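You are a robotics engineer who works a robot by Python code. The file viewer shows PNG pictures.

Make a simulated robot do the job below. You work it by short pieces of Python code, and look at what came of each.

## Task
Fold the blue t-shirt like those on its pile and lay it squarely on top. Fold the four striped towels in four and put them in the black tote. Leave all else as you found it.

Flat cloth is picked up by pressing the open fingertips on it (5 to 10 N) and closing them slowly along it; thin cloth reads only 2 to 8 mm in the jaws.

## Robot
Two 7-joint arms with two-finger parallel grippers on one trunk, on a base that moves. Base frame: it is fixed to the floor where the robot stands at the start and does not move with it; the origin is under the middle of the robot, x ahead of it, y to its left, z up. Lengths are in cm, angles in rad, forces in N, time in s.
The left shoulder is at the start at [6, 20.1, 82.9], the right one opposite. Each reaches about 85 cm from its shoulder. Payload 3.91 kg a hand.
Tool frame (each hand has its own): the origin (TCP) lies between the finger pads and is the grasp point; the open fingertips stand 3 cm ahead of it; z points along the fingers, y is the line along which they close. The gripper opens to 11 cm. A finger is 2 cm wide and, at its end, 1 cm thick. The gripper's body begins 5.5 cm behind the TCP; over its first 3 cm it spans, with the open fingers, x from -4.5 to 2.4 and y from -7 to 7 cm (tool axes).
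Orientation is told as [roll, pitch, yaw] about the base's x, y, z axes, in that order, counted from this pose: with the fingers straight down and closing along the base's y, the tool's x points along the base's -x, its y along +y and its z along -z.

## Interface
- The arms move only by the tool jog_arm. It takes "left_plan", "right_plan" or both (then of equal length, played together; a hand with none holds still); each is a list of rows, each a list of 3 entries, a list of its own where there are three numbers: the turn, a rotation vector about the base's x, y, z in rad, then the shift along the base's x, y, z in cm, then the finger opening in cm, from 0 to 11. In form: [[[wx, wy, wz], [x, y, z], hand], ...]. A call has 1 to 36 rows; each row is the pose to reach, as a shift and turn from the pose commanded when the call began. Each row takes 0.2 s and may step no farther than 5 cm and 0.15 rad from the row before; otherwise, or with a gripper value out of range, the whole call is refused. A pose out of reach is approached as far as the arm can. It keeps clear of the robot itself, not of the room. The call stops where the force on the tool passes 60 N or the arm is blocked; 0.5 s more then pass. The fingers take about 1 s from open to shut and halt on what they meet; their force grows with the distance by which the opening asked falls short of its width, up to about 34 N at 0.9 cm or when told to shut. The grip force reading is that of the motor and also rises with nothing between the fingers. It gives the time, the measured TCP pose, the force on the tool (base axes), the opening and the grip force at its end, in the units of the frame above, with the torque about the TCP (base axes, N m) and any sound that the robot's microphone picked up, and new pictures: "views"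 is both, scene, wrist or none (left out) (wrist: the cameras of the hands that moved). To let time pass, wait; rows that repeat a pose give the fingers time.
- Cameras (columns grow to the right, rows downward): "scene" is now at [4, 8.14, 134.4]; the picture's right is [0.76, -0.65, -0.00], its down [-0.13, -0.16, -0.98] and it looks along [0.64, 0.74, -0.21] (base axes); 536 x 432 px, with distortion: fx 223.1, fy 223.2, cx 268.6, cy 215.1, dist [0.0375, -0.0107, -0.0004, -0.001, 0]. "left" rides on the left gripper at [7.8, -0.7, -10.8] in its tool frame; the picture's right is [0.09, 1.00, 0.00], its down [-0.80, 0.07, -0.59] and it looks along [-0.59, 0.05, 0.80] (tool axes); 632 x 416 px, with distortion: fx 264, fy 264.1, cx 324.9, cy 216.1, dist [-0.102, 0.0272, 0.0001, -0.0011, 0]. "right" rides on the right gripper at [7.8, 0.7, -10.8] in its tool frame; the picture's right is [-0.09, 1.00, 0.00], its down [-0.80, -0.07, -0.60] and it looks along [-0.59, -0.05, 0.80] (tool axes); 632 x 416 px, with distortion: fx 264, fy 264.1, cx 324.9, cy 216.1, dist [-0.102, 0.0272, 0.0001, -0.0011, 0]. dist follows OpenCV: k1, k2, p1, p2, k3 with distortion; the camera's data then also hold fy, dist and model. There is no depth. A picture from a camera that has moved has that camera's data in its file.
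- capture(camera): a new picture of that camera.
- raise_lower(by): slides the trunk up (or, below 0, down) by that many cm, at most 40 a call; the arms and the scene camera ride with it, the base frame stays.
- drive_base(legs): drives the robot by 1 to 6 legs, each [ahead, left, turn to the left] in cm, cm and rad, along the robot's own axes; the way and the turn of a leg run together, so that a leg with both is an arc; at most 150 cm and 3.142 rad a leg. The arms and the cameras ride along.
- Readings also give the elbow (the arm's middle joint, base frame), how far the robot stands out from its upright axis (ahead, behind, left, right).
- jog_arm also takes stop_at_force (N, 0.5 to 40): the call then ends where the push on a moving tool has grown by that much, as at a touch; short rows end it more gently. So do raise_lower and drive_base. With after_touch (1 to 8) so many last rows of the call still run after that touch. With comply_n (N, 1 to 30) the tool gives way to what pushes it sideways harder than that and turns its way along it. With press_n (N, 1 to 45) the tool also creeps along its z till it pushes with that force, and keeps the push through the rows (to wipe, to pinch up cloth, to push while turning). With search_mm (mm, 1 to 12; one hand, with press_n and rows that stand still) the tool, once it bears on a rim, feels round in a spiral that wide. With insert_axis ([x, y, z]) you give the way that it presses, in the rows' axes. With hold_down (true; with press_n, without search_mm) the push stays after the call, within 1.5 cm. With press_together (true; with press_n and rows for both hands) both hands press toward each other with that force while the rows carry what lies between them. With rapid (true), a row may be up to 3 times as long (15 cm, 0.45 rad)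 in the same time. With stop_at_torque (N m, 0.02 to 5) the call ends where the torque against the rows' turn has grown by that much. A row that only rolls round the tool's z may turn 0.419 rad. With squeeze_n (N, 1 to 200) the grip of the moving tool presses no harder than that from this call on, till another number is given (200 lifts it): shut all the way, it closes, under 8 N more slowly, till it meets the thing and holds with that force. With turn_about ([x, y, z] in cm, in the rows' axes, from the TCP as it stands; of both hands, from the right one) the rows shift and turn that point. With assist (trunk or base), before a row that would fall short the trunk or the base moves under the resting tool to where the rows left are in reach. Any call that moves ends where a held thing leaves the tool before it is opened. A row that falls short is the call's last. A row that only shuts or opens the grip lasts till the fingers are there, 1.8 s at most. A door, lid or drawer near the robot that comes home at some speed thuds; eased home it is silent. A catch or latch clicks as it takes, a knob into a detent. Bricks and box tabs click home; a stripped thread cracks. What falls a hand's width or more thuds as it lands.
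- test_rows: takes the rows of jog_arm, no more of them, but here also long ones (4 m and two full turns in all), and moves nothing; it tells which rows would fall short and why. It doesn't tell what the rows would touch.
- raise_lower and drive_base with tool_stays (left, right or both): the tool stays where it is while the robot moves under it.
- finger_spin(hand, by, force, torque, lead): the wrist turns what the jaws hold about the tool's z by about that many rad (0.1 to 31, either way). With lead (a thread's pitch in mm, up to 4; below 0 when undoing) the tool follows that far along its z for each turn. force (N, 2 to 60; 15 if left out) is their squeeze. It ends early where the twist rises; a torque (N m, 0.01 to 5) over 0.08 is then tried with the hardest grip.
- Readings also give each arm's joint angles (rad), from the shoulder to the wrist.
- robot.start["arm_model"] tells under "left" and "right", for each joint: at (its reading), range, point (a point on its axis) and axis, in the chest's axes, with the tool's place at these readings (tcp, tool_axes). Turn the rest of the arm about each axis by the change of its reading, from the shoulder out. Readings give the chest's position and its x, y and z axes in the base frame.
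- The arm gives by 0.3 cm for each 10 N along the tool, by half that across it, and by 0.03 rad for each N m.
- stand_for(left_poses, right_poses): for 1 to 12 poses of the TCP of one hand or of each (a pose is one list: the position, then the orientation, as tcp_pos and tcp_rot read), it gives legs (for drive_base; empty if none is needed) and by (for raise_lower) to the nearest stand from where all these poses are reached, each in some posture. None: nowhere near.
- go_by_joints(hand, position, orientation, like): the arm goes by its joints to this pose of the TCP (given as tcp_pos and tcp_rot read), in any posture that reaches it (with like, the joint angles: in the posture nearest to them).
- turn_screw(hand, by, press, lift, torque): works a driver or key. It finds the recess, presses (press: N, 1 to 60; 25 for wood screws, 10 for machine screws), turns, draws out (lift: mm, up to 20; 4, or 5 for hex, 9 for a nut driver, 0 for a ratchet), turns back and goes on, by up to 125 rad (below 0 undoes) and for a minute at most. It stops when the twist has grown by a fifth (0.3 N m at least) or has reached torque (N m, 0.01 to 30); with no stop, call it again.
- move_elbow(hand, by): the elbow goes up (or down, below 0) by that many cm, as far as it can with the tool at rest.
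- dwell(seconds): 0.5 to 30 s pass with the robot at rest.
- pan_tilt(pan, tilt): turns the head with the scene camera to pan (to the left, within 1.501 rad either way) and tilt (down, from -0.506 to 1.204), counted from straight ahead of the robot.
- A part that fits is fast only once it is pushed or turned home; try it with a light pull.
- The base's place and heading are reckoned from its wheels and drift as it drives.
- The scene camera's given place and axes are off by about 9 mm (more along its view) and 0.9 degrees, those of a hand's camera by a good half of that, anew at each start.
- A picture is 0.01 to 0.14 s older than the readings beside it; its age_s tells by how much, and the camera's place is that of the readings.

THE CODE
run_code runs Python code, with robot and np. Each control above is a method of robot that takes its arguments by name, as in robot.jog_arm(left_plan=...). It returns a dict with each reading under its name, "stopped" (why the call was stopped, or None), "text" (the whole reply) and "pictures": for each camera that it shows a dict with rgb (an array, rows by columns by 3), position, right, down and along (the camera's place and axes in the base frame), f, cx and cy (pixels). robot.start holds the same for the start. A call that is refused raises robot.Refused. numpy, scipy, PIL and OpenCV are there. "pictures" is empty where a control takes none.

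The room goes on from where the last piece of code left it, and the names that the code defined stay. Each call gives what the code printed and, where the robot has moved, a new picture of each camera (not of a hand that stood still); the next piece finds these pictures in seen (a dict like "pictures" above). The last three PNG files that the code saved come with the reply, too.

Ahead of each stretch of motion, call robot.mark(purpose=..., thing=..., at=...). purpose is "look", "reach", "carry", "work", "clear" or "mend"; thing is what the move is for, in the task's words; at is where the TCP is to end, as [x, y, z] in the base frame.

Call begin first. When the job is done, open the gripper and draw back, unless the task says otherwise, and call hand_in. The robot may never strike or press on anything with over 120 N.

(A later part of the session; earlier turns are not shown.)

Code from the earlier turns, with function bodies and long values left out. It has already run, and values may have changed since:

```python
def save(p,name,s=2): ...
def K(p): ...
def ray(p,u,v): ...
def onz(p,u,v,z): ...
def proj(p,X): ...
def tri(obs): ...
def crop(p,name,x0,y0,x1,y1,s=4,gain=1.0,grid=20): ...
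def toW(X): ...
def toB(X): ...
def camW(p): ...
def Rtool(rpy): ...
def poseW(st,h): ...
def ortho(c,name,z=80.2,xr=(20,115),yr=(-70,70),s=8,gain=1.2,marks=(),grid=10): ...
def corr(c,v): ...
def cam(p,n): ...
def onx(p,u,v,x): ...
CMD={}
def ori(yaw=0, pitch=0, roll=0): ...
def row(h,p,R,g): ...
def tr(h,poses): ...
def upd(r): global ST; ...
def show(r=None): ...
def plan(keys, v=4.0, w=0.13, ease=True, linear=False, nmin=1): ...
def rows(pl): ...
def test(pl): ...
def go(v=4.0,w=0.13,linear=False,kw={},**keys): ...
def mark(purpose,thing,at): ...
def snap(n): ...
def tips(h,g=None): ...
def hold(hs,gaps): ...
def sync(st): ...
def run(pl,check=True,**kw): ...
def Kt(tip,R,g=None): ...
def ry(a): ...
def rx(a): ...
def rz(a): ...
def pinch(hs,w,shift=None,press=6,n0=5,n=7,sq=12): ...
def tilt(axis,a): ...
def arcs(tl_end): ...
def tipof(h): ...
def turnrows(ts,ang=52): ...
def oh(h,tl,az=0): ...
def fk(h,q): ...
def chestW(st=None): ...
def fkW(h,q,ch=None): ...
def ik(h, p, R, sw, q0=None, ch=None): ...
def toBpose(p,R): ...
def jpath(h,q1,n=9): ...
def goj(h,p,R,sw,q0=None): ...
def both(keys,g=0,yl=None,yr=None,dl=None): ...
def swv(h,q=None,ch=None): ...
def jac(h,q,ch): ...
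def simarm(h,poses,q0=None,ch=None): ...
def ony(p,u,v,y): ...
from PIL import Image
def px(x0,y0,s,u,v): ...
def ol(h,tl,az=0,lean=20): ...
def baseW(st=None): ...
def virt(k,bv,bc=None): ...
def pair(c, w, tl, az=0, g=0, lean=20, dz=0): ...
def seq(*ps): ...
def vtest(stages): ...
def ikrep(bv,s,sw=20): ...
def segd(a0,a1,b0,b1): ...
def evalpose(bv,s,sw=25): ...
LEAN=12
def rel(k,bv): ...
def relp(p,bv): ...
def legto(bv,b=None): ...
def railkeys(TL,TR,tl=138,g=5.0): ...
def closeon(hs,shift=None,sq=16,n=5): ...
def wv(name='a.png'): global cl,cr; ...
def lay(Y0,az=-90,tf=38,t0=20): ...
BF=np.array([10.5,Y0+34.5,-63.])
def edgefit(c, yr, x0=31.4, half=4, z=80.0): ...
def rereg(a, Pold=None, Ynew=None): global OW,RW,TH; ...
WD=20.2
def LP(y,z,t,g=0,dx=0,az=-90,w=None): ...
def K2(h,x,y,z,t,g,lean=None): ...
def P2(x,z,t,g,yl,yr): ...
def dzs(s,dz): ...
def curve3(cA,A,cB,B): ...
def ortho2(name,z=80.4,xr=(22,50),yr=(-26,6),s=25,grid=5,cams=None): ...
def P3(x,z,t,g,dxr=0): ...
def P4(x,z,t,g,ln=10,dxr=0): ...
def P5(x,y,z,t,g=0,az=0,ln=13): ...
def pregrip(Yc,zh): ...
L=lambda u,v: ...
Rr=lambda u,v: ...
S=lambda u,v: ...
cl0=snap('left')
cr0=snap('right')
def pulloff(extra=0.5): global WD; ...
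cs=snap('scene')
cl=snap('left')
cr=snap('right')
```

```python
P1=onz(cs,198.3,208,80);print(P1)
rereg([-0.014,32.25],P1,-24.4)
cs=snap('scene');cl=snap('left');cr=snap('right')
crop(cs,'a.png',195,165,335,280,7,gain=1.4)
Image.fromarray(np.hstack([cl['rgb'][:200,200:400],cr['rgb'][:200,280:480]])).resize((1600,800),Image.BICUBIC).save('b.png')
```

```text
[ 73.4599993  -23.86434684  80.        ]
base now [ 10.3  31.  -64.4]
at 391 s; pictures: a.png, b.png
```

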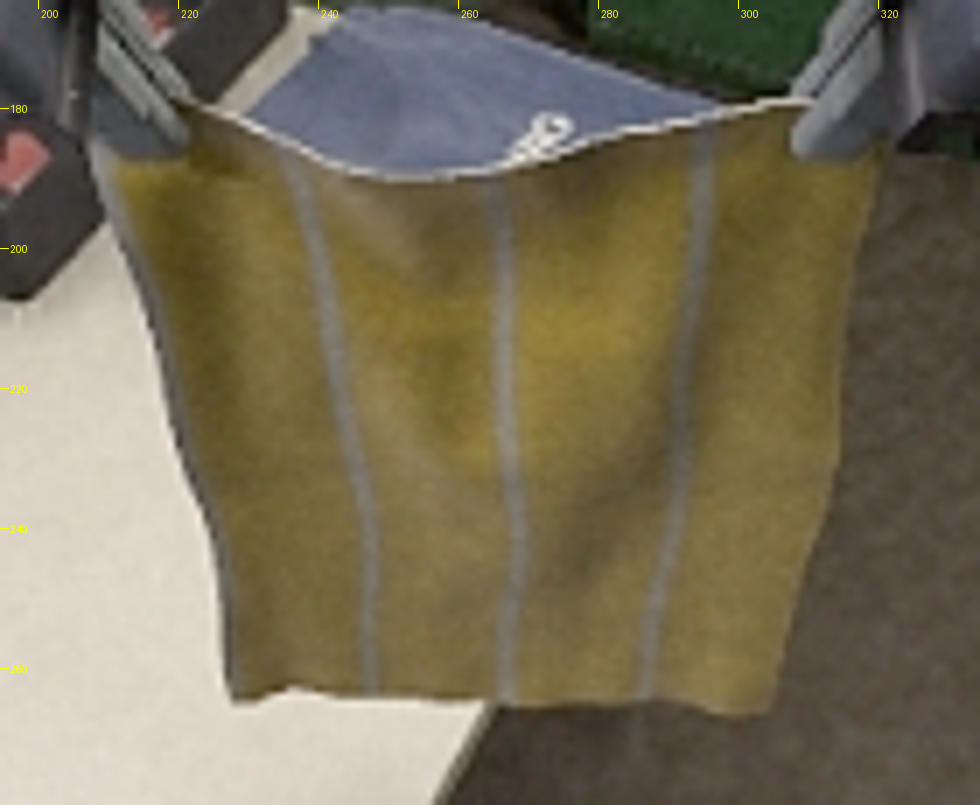

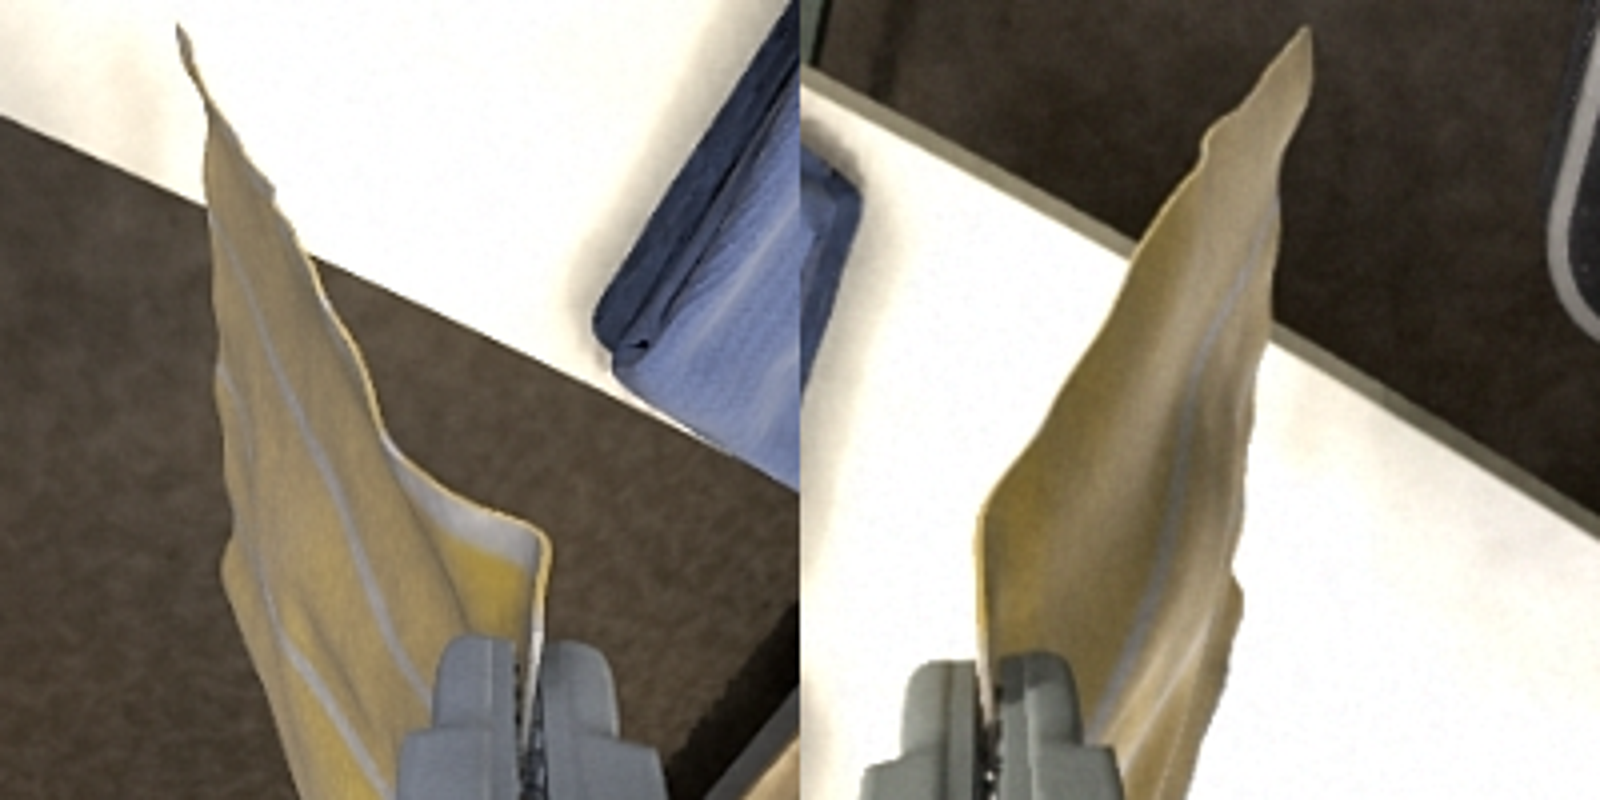

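```python
S=lambda u,v:(cs,*px(195,165,7,u,v));L=lambda u,v:(cl,*px(200,0,4,u,v));Rr=lambda u,v:(cr,*px(280,0,4,u-800,v))
def inpair(X):
    TL,TR=tipof('left'),tipof('right');c=(TL+TR)/2;l=(TL-TR);l/=np.linalg.norm(l);f=np.cross(l,[0,0,1.]);return np.array([(X-c)@f,(X-c)@l,X[2]-c[2]]).round(1)
def injaw(h,c,u,v):
    p,R,_=CMD[h];o,d=ray(c,u,v);n=R[:,1];X=o+d*((p-o)@n)/(d@n);return (R.T@(X-p)).round(2),X
for o in([S(229,702),L(177,24)],[S(770,712),Rr(1309,27)]):
    X,e=tri(o);print(inpair(X),np.round(e,2))
for uv in[(229,702),(371,697),(506,704),(646,698),(770,712)]: print(inpair(onz(*S(*uv),91.3)))
print('hem',[inpair(onz(*S(*uv),128.3)) for uv in[(283,150),(495,176),(707,122)]])
```

```text
[ -0.4  12.5 -35.4] [0.04 0.04]
[ -0.3 -13.1 -36.6] [0.14 0.14]
[ -0.2  12.6 -35.8]
[  0.    5.9 -35.8]
[ -0.4  -0.5 -35.8]
[ -0.1  -7.2 -35.8]
[ -0.9 -13.  -35.8]
hem [array([-2.6,  6.1,  1.2]), array([-3.7,  0. ,  1.2]), array([-1.4, -6.2,  1.2])]
at 391 s; pictures: none, as the robot has not moved
```

```python
mark('work','yellow striped towel',[42.3,-25.5,99])
XC=42.3;WD=20.9;Y0=-2.5
s=seq(LP(Y0+7,120,15),LP(Y0+2,115.5,15),LP(Y0-8,109.5,17),LP(Y0-24,96.5,22))
s2=seq(LP(Y0-17,96.8,22),LP(Y0-9,93.3,24),LP(Y0-4.2,87.3,27),LP(Y0-2.4,82.8,28),LP(Y0+1,84.5,26,3))
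print(robot.test_rows(**rows({h:s[h]+s2[h] for h in s}))['text'])
pl=plan(s,2.6,0.1);print(len(pl['left']),test(pl))
run(pl);show()
cs=snap('scene');cl=snap('left');cr=snap('right')
ortho2('o.png',z=80.2,xr=(24,60),yr=(-24,6),s=20,cams=(cs,cl,cr))
```

```text
every row is in reach
26 every row is in reach
left [ 53.37 -25.42  99.16] dir [-0.21 -0.37 -0.91] gap 0.2 grip 17.3 F [-0.2 -0.4 -0.1] elb [ 46.   9. 130.] q [-0.113, 1.087, -0.281, 0.899, 0.326, 0.944, -2.25]
right [ 31.17 -25.42  99.21] dir [ 0.21 -0.37 -0.91] gap 0.2 grip 17.2 F [0.2 0.2 0.3] elb [ 12.   1. 138.] q [-0.632, 0.951, -0.504, 1.506, -0.075, 0.431, -0.791]
t 401.2 stopped None base [10.3 31. ] -1.123 chest z 114.28
at 401 s; pictures: scene, right, left, o.png
```

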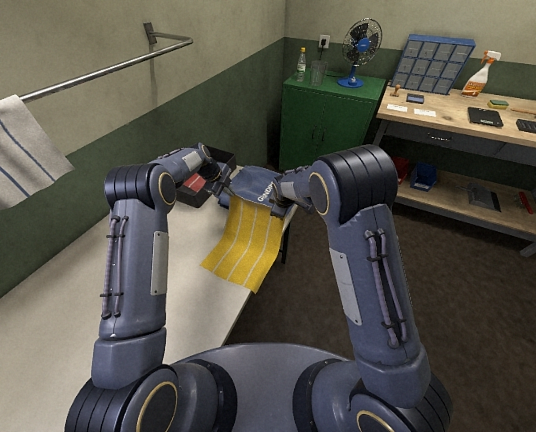

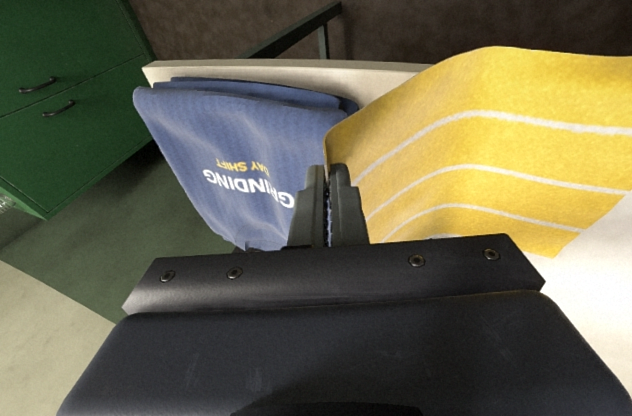

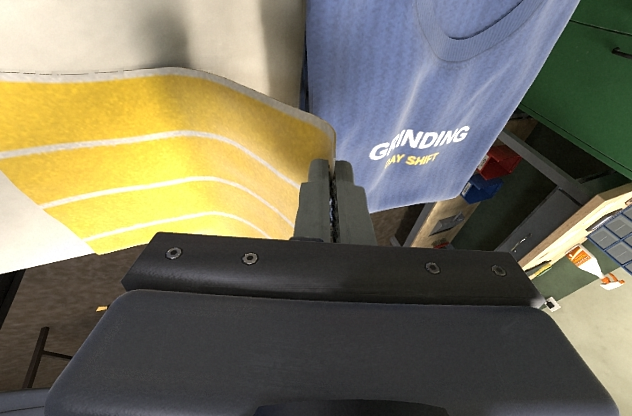

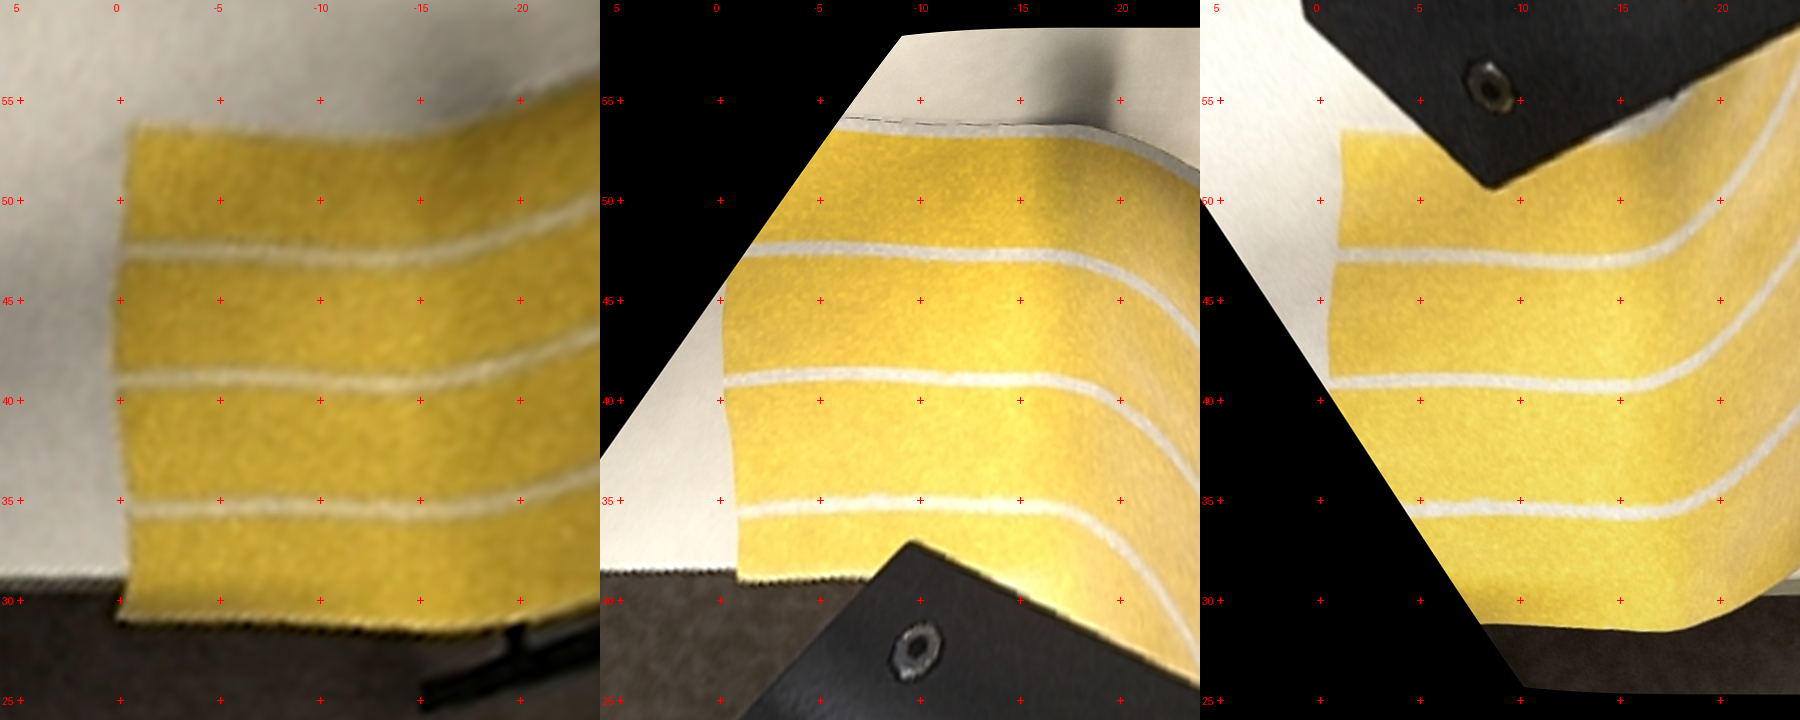

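```python
mark('work','yellow striped towel',[41.3,-3,85.5])
s=seq(LP(-19.5,96.5,22,dx=-0.4),LP(-13.8,92.3,24,dx=-0.8),LP(-8.5,87,27,dx=-1),LP(-4.8,82.8,29,dx=-1))
pl=plan(s,2.4,0.1);print(len(pl['left']),test(pl))
run(pl);show()
cs=snap('scene');wv()
ortho2('o.png',z=80.6,xr=(24,60),yr=(-24,6),s=20,cams=(cs,cl,cr))
```

```text
13 every row is in reach
left [52.32 -3.33 85.36] dir [-0.2  -0.47 -0.86] gap 0.2 grip 17.9 F [ 0.  -0.4  0.2] elb [ 59.  23. 129.] q [0.56, 0.895, 0.248, 1.843, 0.098, 0.126, -2.663]
right [30.24 -3.28 85.34] dir [ 0.21 -0.47 -0.86] gap 0.2 grip 16.6 F [0.4 0.1 0.3] elb [ 24.  20. 131.] q [-1.265, 1.386, -0.627, 2.012, 0.161, -0.157, -0.326]
t 404.6 stopped None base [10.3 31. ] -1.123 chest z 114.29
at 405 s; pictures: scene, right, left, a.png, o.png
```

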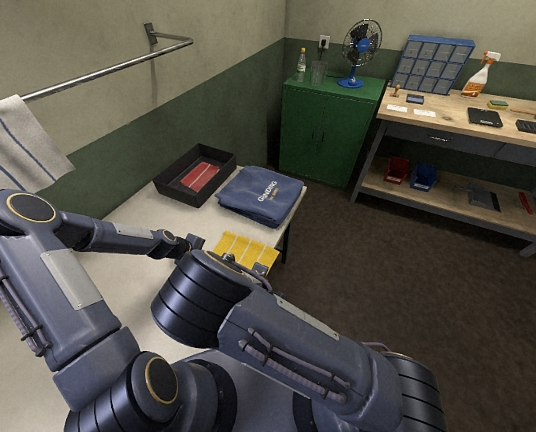

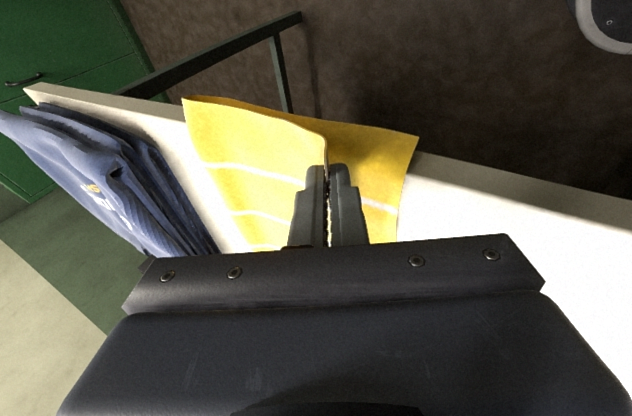

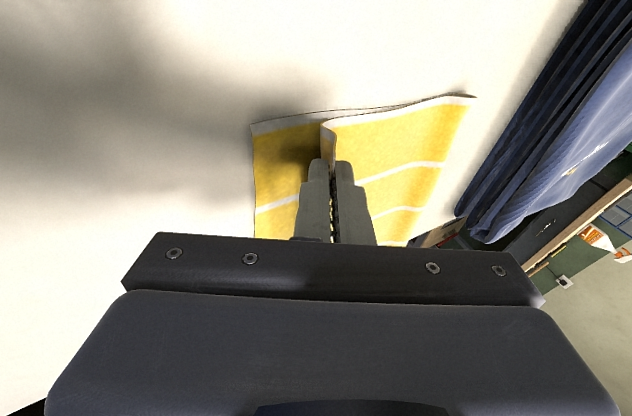

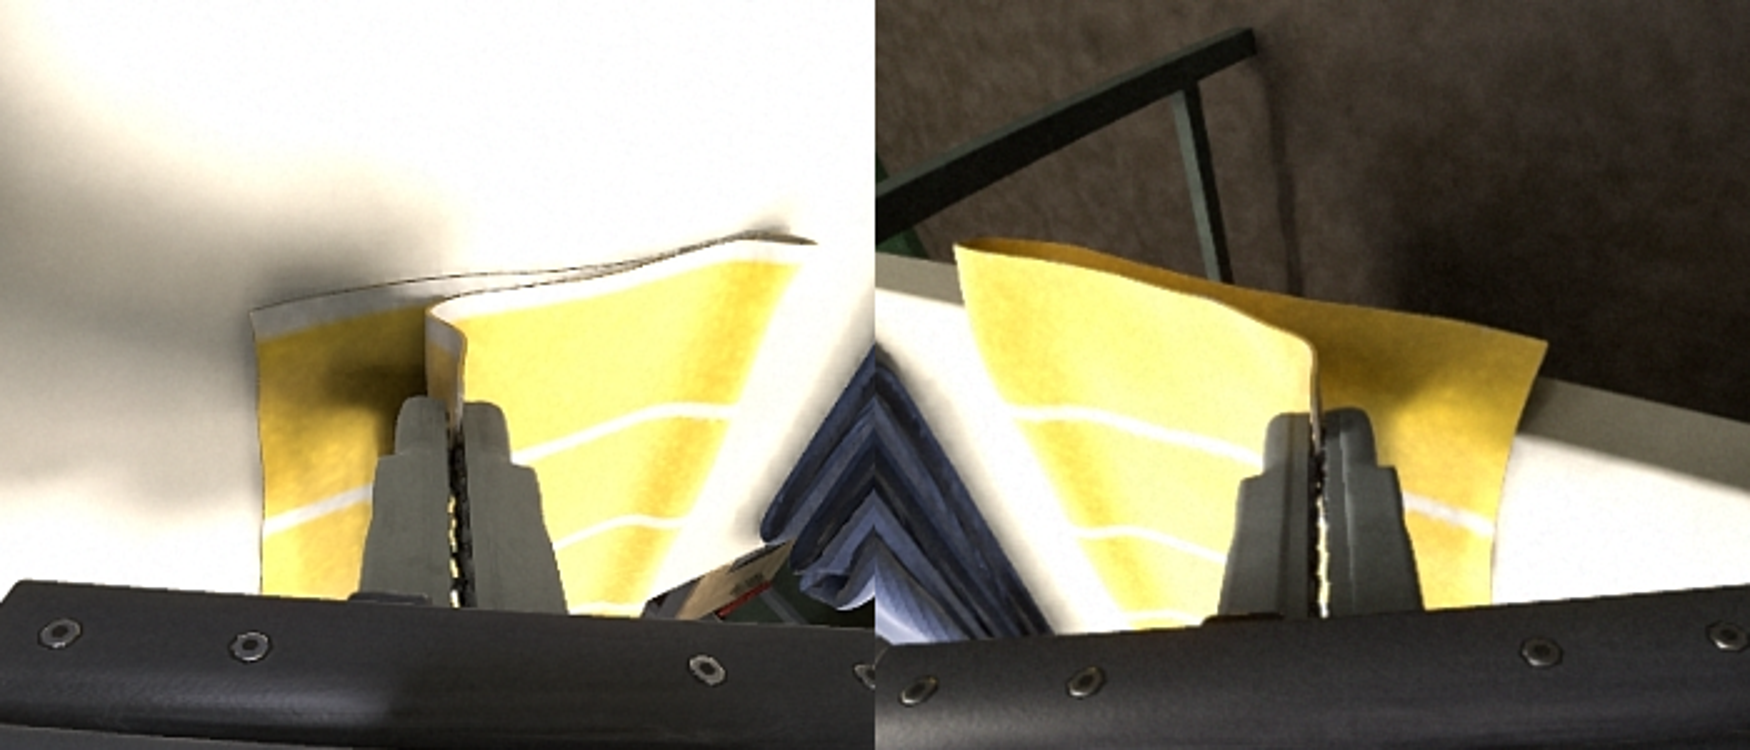

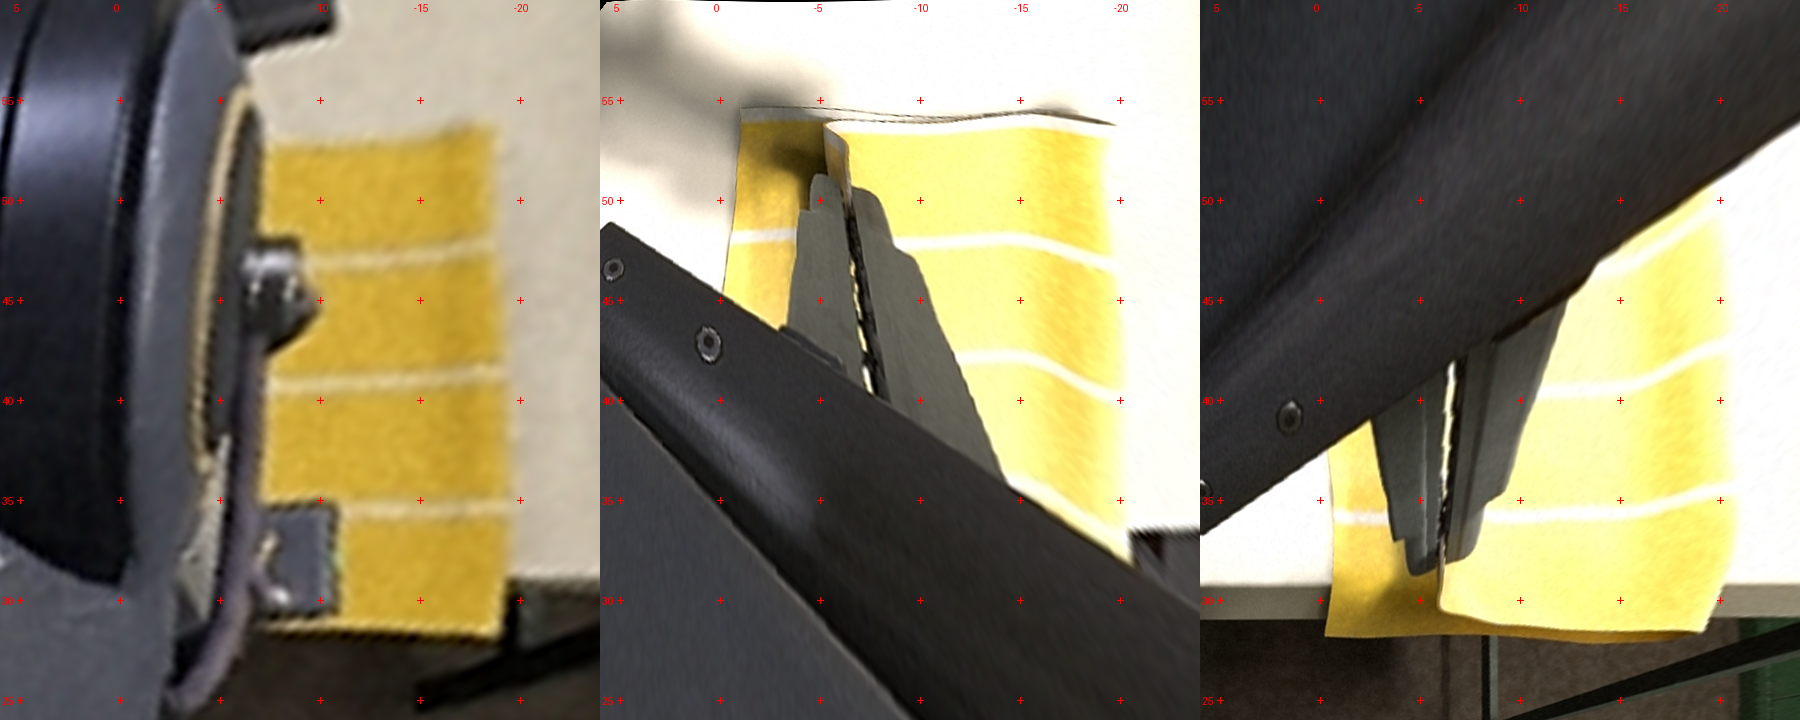

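```python
pl=plan(seq(LP(-3.8,82.7,29,dx=-1)),1.0,0.1);run(pl)
mark('clear','yellow striped towel',[41,-2,97])
r=run(hold(['left','right'],[2.6]),check=False,squeeze_n=200)
s=seq(LP(-1.6,83.8,26,g=3.6,dx=-1),LP(-0.8,88,20,g=4.5,dx=-1),LP(-4,94,15,g=5,dx=-2))
pl=plan(s,2.5,0.1);print(test(pl));run(pl);show()
cs=snap('scene');wv()
ortho2('o.png',z=80.5,xr=(24,60),yr=(-24,6),s=20,cams=(cs,cl,cr))
```

```text
every row is in reach
left [51.33 -3.29 96.86] dir [-0.21 -0.25 -0.95] gap 4.9 grip 0.1 F [-0.  -0.3  0. ] elb [ 50.  22. 139.] q [0.127, 0.609, -0.058, 1.791, 0.017, 0.593, -2.25]
right [29.21 -3.29 96.82] dir [ 0.21 -0.25 -0.95] gap 4.87 grip 0.1 F [0.2 0.3 0.2] elb [ 12.  13. 143.] q [-1.101, 0.864, -0.555, 2.049, 0.003, 0.234, -0.487]
t 408.6 stopped None base [10.3 31. ] -1.123 chest z 114.3
at 409 s; pictures: scene, right, left, a.png, o.png
```

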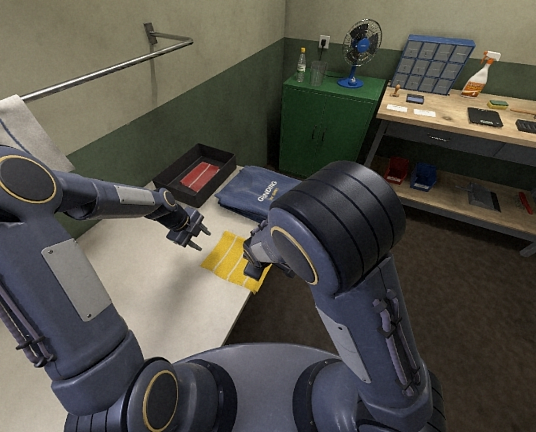

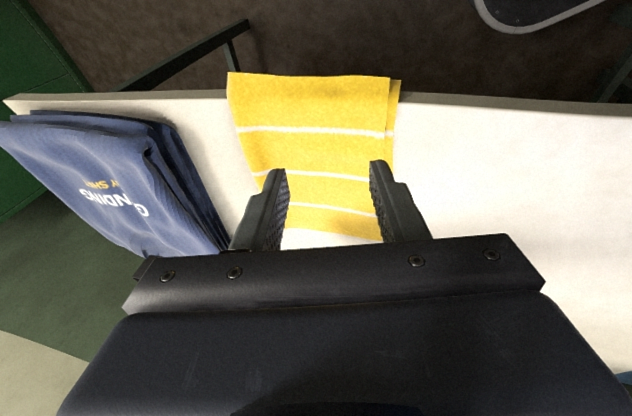

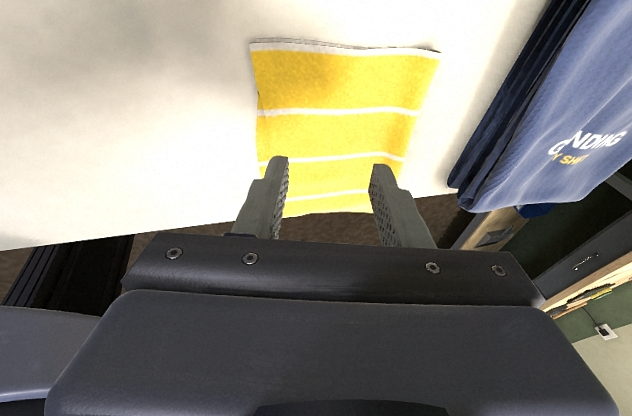

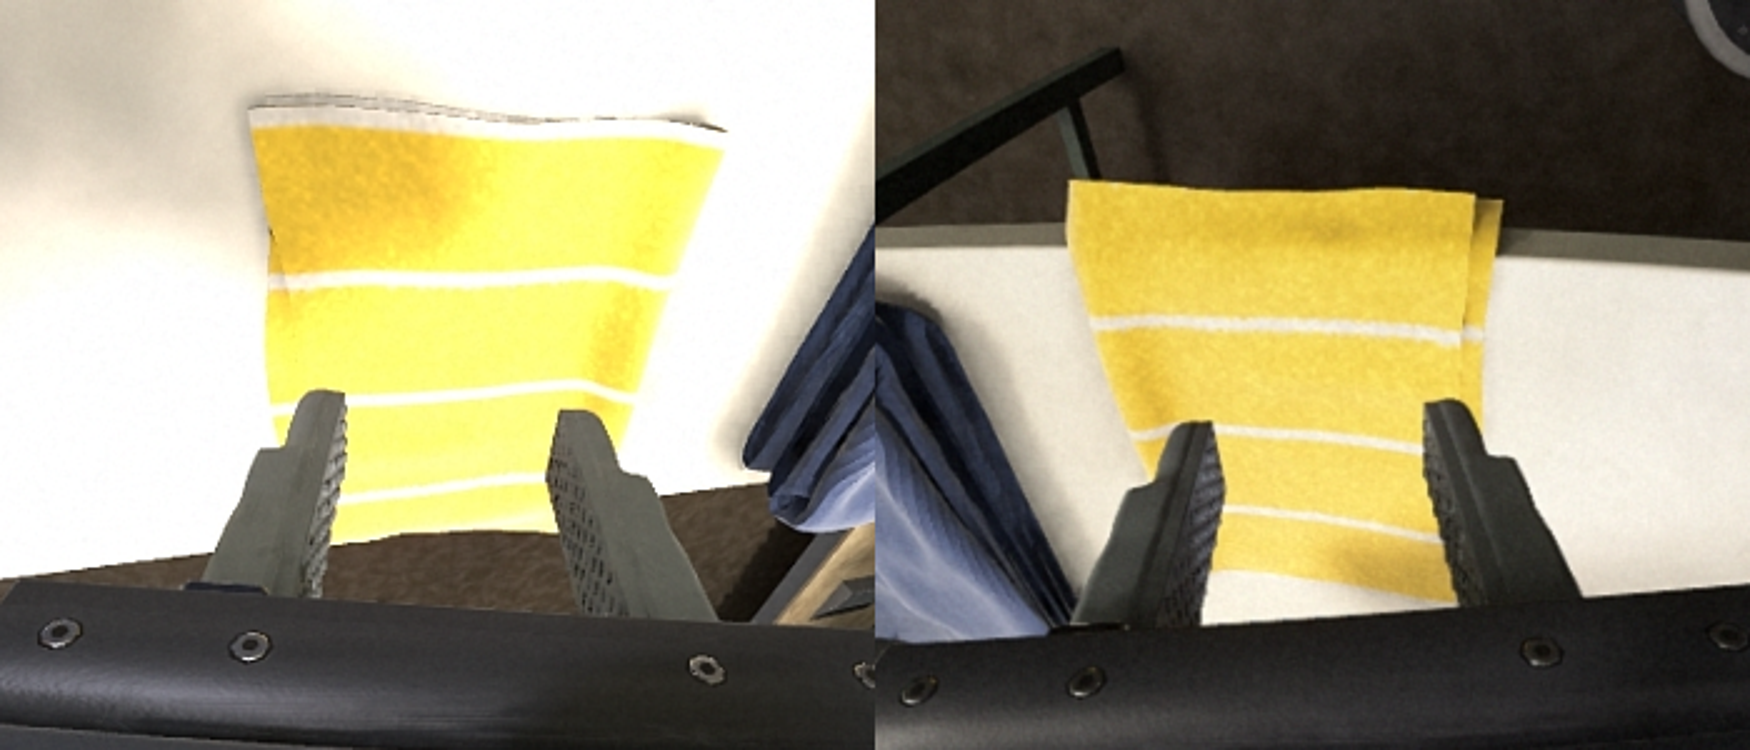

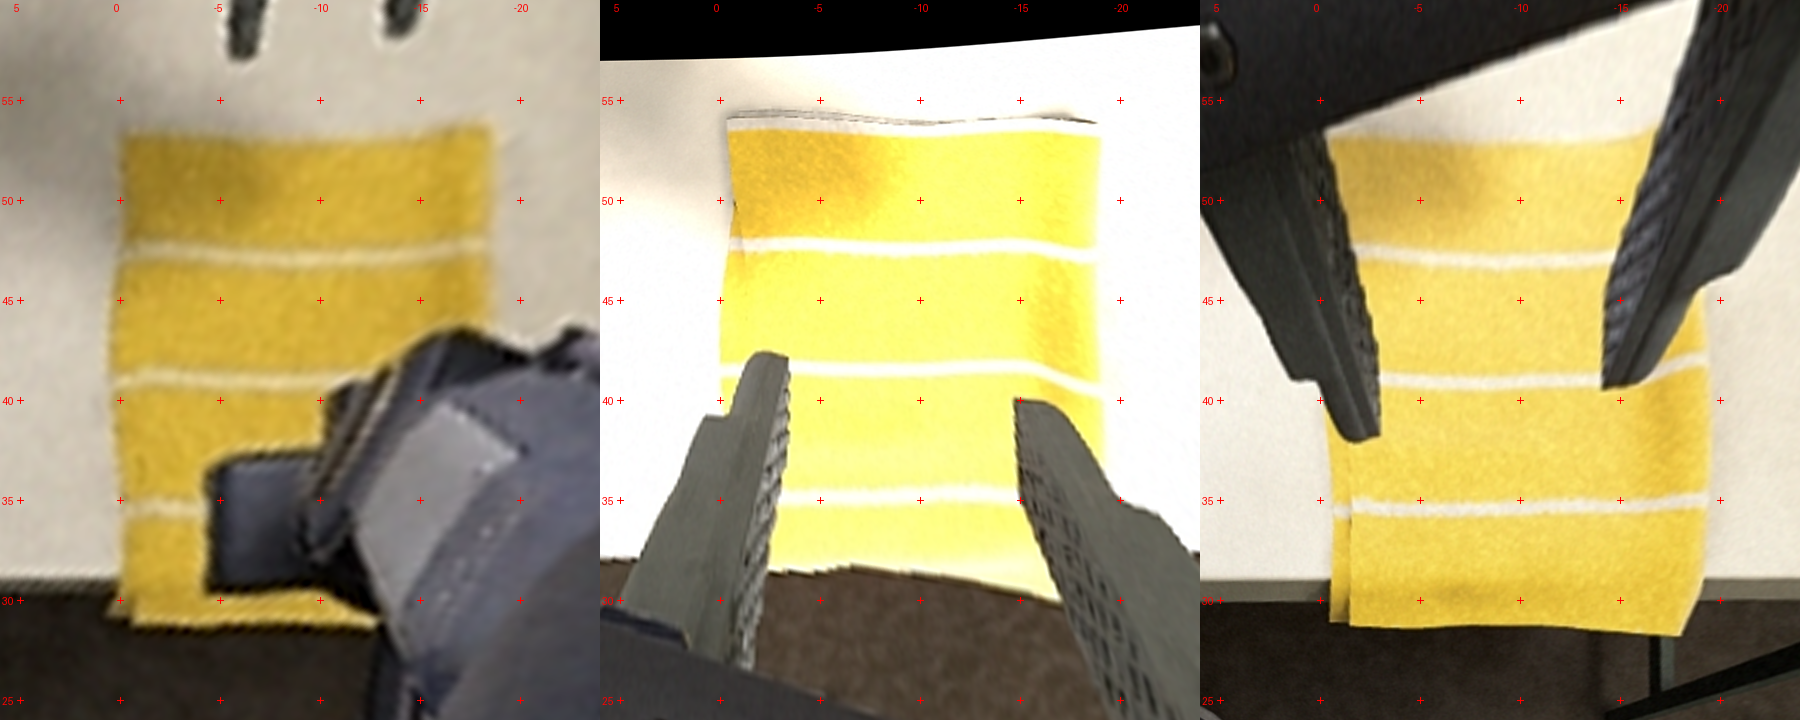

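```python
mark('reach','yellow striped towel',[28,-10,81])
B2=np.array([-25.8,-10.3,0.])
r=upd(robot.drive_base(legs=[legto(B2)]));show()
cs=snap('scene');e=edgefit(cs,(-25,55));print(e)
crop(cs,'a.png',280,120,400,200,8,gain=1.3)
```

```text
left [23.23 10.77 96.83] dir [ 0.13 -0.3  -0.95] gap 4.9 grip 0.1 F [ 0.3 -0.2 -0.1] elb [ -0.  21. 139.] q [0.127, 0.611, -0.058, 1.791, 0.017, 0.593, -2.251]
right [13.09 -8.85 96.81] dir [ 0.32  0.07 -0.95] gap 4.87 grip 0.2 F [-0.1  0.3  0.2] elb [ -9. -17. 143.] q [-1.101, 0.866, -0.555, 2.049, 0.005, 0.234, -0.487]
t 412.0 stopped None base [-26.5 -10.2] -0.029 chest z 114.29
  ! cut short: leg 1
(array([1.56000e-02, 3.14758e+01]), 43, 0.03)
at 412 s; pictures: scene, right, left, a.png
```

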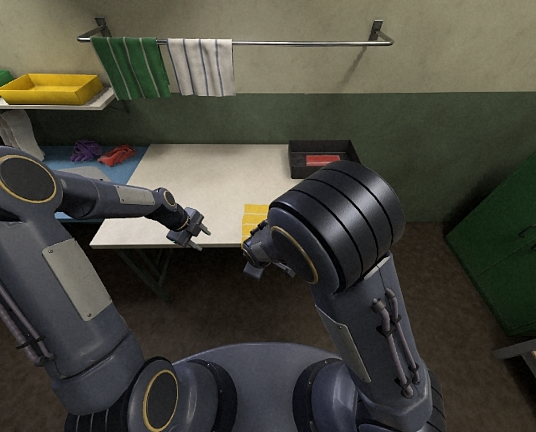

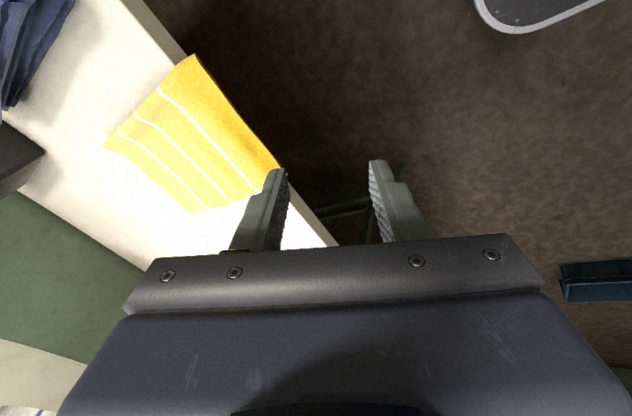

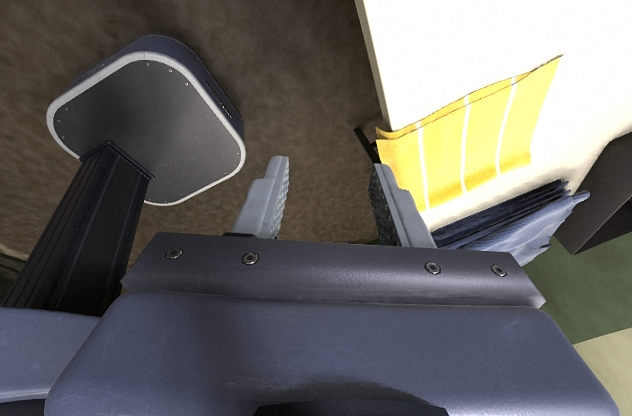

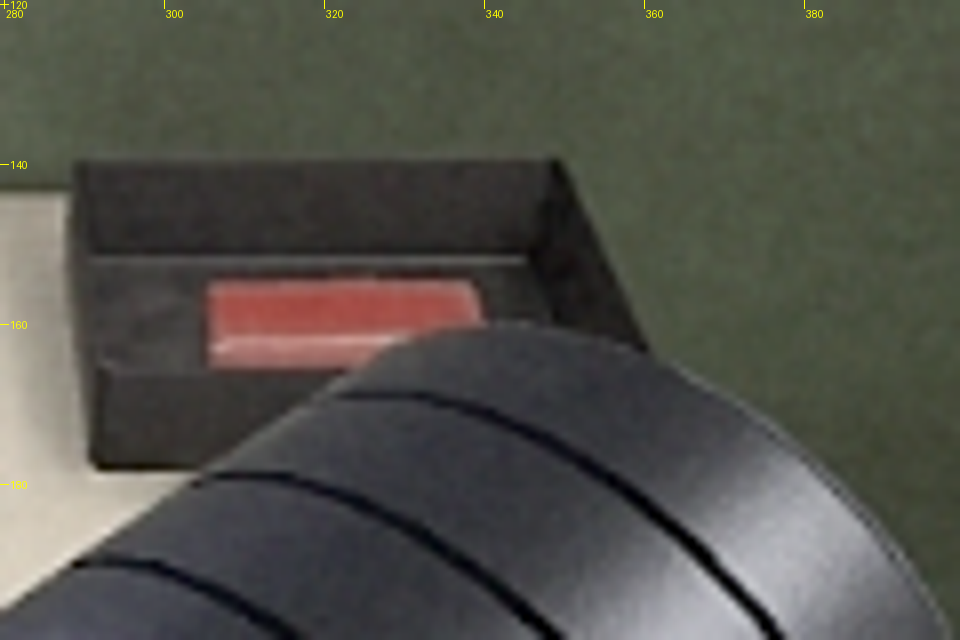

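```python
P1=onz(cs,290.7,178.2,80);print(P1)
rereg([0.0156,31.5],P1,-24.4)
cl=snap('left');cr=snap('right');cs=snap('scene')
print(onz(cl,376.5,127,79).round(1),onz(cr,194,54,79.8).round(1),onz(cl,560,56,80.3).round(1),onz(cr,104,146,81).round(1))
yl,yr=-3.8,-16.6
s=seq(dict(left=K2('left',23,2,88,40,5.5,13),right=K2('right',20,-15,88,40,5.5,13)),P4(25,80,78,6,13))
pl=plan(s,4,0.14);print(len(pl['left']),test(pl));run(pl);show();wv()
cs=snap('scene');ortho2('o.png',xr=(22,58),cams=(cs,),s=22,z=80.4);print(edgefit(cs,(-25,55)))
```

```text
[ 72.20009087 -25.8958307   80.        ]
base now [-26.4 -10.3  -0.8]
[30.1  0.4 79. ] [ 28.7 -18.9  79.8] [53.4 -0.2 80.3] [ 55.  -18.4  81. ]
11 every row is in reach
left [22.08 -3.23 80.66] dir [ 0.95 -0.22 -0.2 ] gap 5.8 grip 0.0 F [ 0.5 -0.7  0.2] elb [ 13.  15. 111.] q [0.185, 1.618, 0.061, 1.894, -0.293, -1.646, -2.049]
right [ 22.08 -17.36  80.62] dir [ 0.95  0.23 -0.2 ] gap 6.09 grip 0.0 F [ 0.6 -0.1  0.5] elb [  4.  -7. 112.] q [-0.74, 1.887, -0.609, 1.883, 0.436, -1.545, -1.03]
t 414.8 stopped None base [-26.4 -10.3] -0.014 chest z 114.37
(array([2.00000e-04, 3.13299e+01]), 42, 0.03)
at 415 s; pictures: scene, right, left, a.png, o.png
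```

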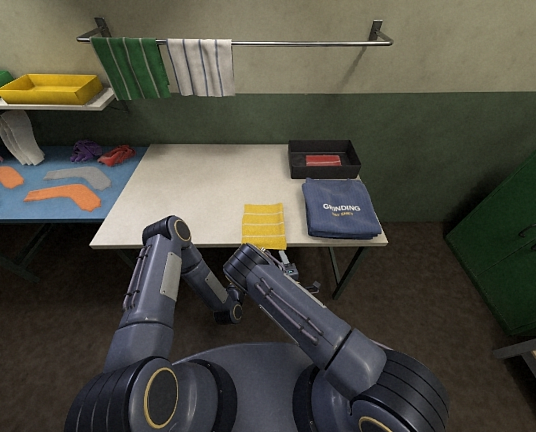

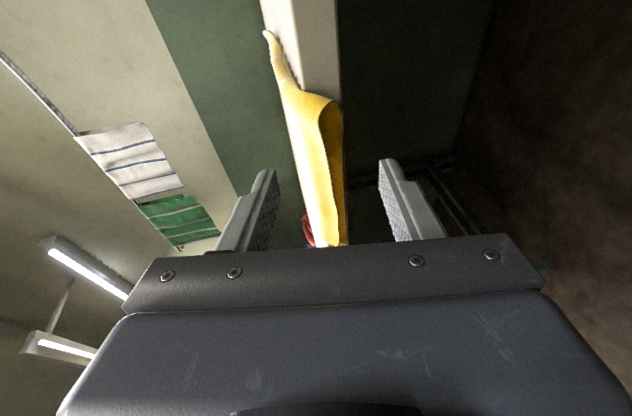

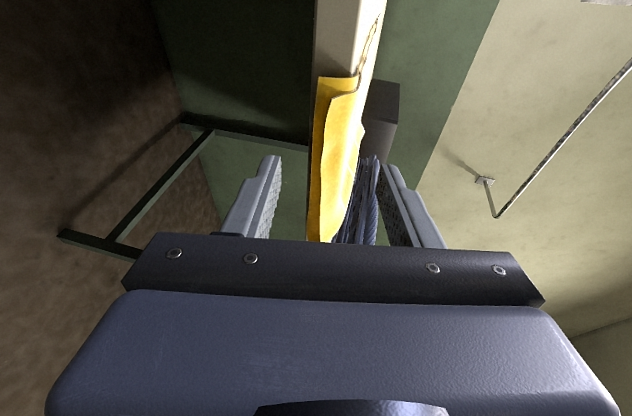

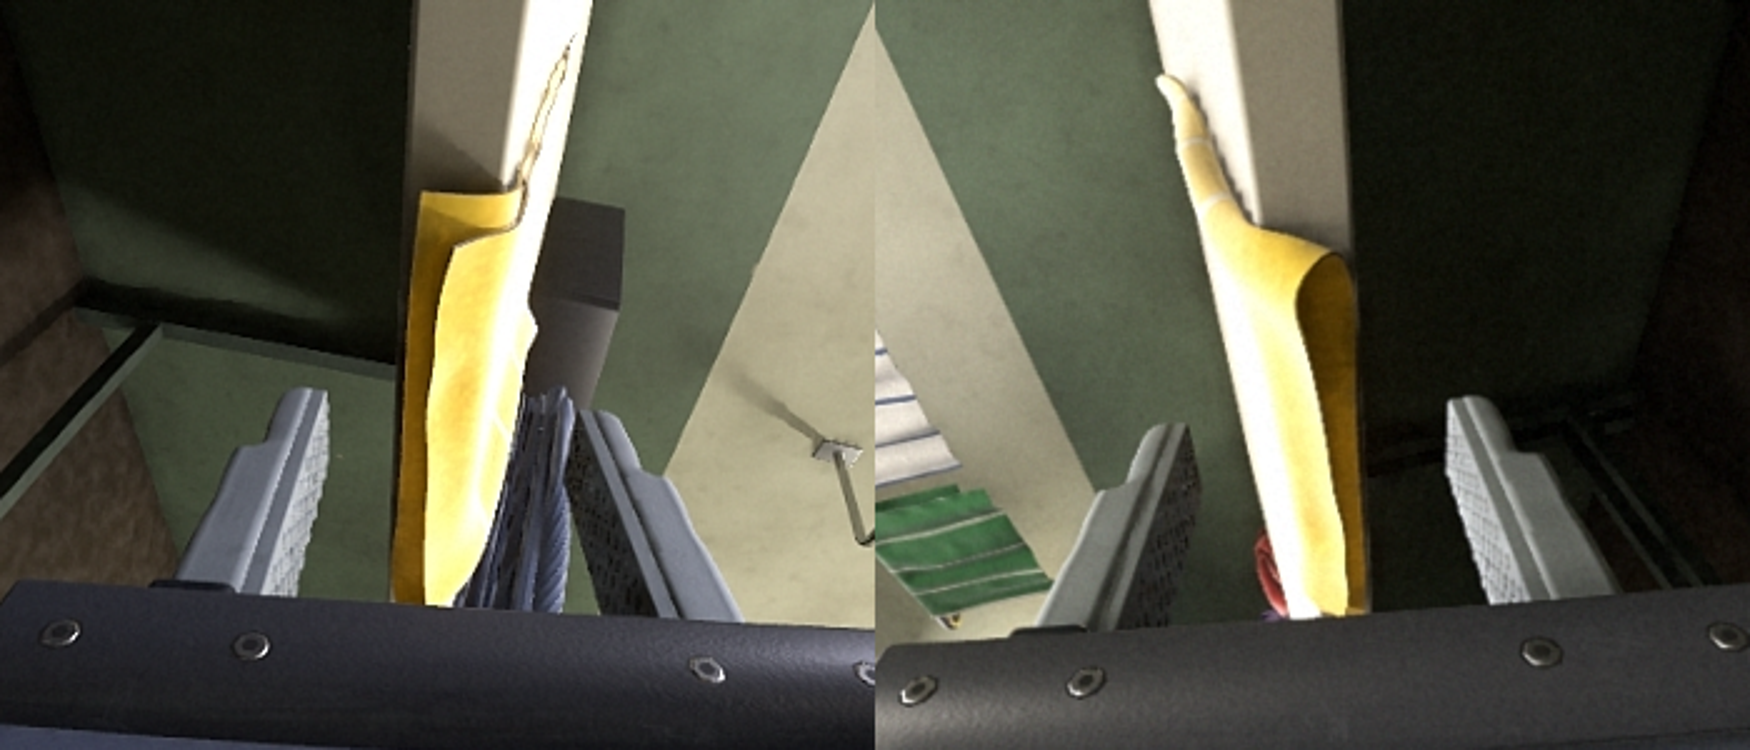

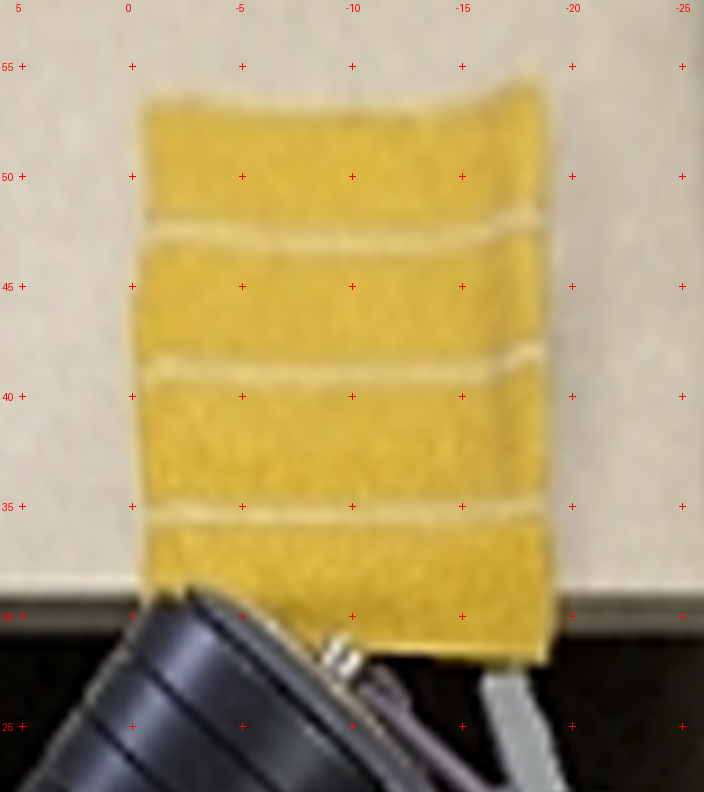

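```python
L=lambda u,v:(cl,*px(150,0,2.5,u,v));Rr=lambda u,v:(cr,*px(150,0,2.5,u-875,v))
for y in(0,-0.4,-0.8):print('bot',ony(*L(420,191),y).round(1),'top',ony(*L(453,245),y-0.8).round(1),'bend',ony(*L(520,190),y).round(1))
for y in(-18.5,-19,-19.5):print('fold',ony(*Rr(1335,252),y).round(1),ony(*Rr(1297,305),y+1).round(1),ony(*Rr(1354,310),y+1).round(1))
def fold2keys():
    return seq(P4(29.5,84,70,0,13),P4(26.5,93,45,0,13),P4(23.3,103.3,18,0,13),P4(26,101,14,0,13),P4(33,97,15,0,13),P4(41,92,18,0,13),P4(48.5,88,24,0,13))
def ret2keys(): return seq(P4(44.3,90.3,35,0,13),P4(37.8,88.2,50,0,13),P4(33.5,84.6,64,0,13),P4(31.4,82.4,74,0,13),P4(26,80.4,76,6,13),P4(31,80.3,78,4,13))
def cat(*ss): return {h:sum([s[h] for s in ss],[]) for h in ss[0]}
s=cat(seq(P4(31,79.6,92,5,13)),fold2keys(),ret2keys())
print(robot.test_rows(**rows(s))['text']);print(swv('left'),swv('right'))
```

```text
bot [28.9  0.  78.1] top [28.1 -0.8 79.2] bend [30.1 -0.  80.4]
bot [29.9 -0.4 77.9] top [29.  -1.2 79. ] bend [31.2 -0.4 80.3]
bot [30.9 -0.8 77.7] top [29.8 -1.6 78.9] bend [32.2 -0.8 80.2]
fold [ 31.  -18.5  78.1] [ 30.2 -17.5  79.5] [ 29.3 -17.5  78. ]
fold [ 29.9 -19.   78.3] [ 29.3 -18.   79.6] [ 28.5 -18.   78.2]
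fold [ 28.9 -19.5  78.5] [ 28.4 -18.5  79.7] [ 27.7 -18.5  78.4]
every row is in reach
38.74263651551918 -32.66034402541961
at 415 s; pictures: scene
```

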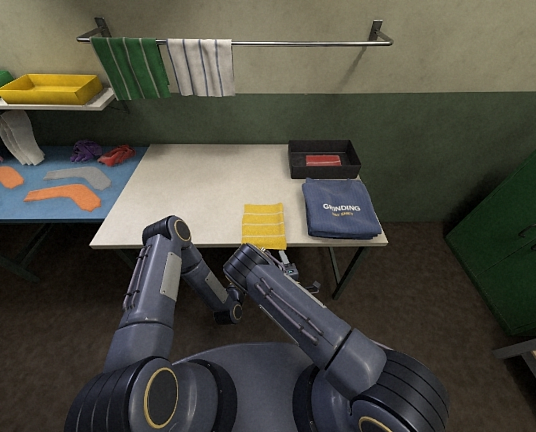

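```python
yl,yr=-3.5,-16.6
def grip2(scoop=0.9,zc=79.75,g=5.6,t=88):
    pl=plan(seq(P4(28,zc,t-2,g+0.2,13),P4(31.0,zc,t,g,13)),2.0,0.12);run(pl)
    pl=plan(seq(P4(31.0-0.5*scoop,zc+0.3,t,3.2,13),P4(31.0-scoop,80.45,t-2,1.6,13)),1.0,0.1,nmin=4);run(pl)
    r=run(hold(['left','right'],[0]),check=False,squeeze_n=16)
grip2();show();wv()
```

```text
left [27.11 -2.82 80.68] dir [ 0.97 -0.22 -0.07] gap 0.26 grip 17.9 F [ 0.7 -0.6  0. ] elb [ 13.  14. 110.] q [0.176, 1.642, 0.035, 1.707, -0.347, -1.621, -2.009]
right [ 27.17 -17.24  80.65] dir [ 0.97  0.22 -0.06] gap 0.26 grip 17.3 F [ 0.7 -0.1  0.5] elb [  6. -10. 111.] q [-0.613, 1.887, -0.62, 1.684, 0.417, -1.567, -1.162]
t 419.3 stopped None base [-26.4 -10.2] -0.014 chest z 114.33
at 419 s; pictures: scene, right, left, a.png
```

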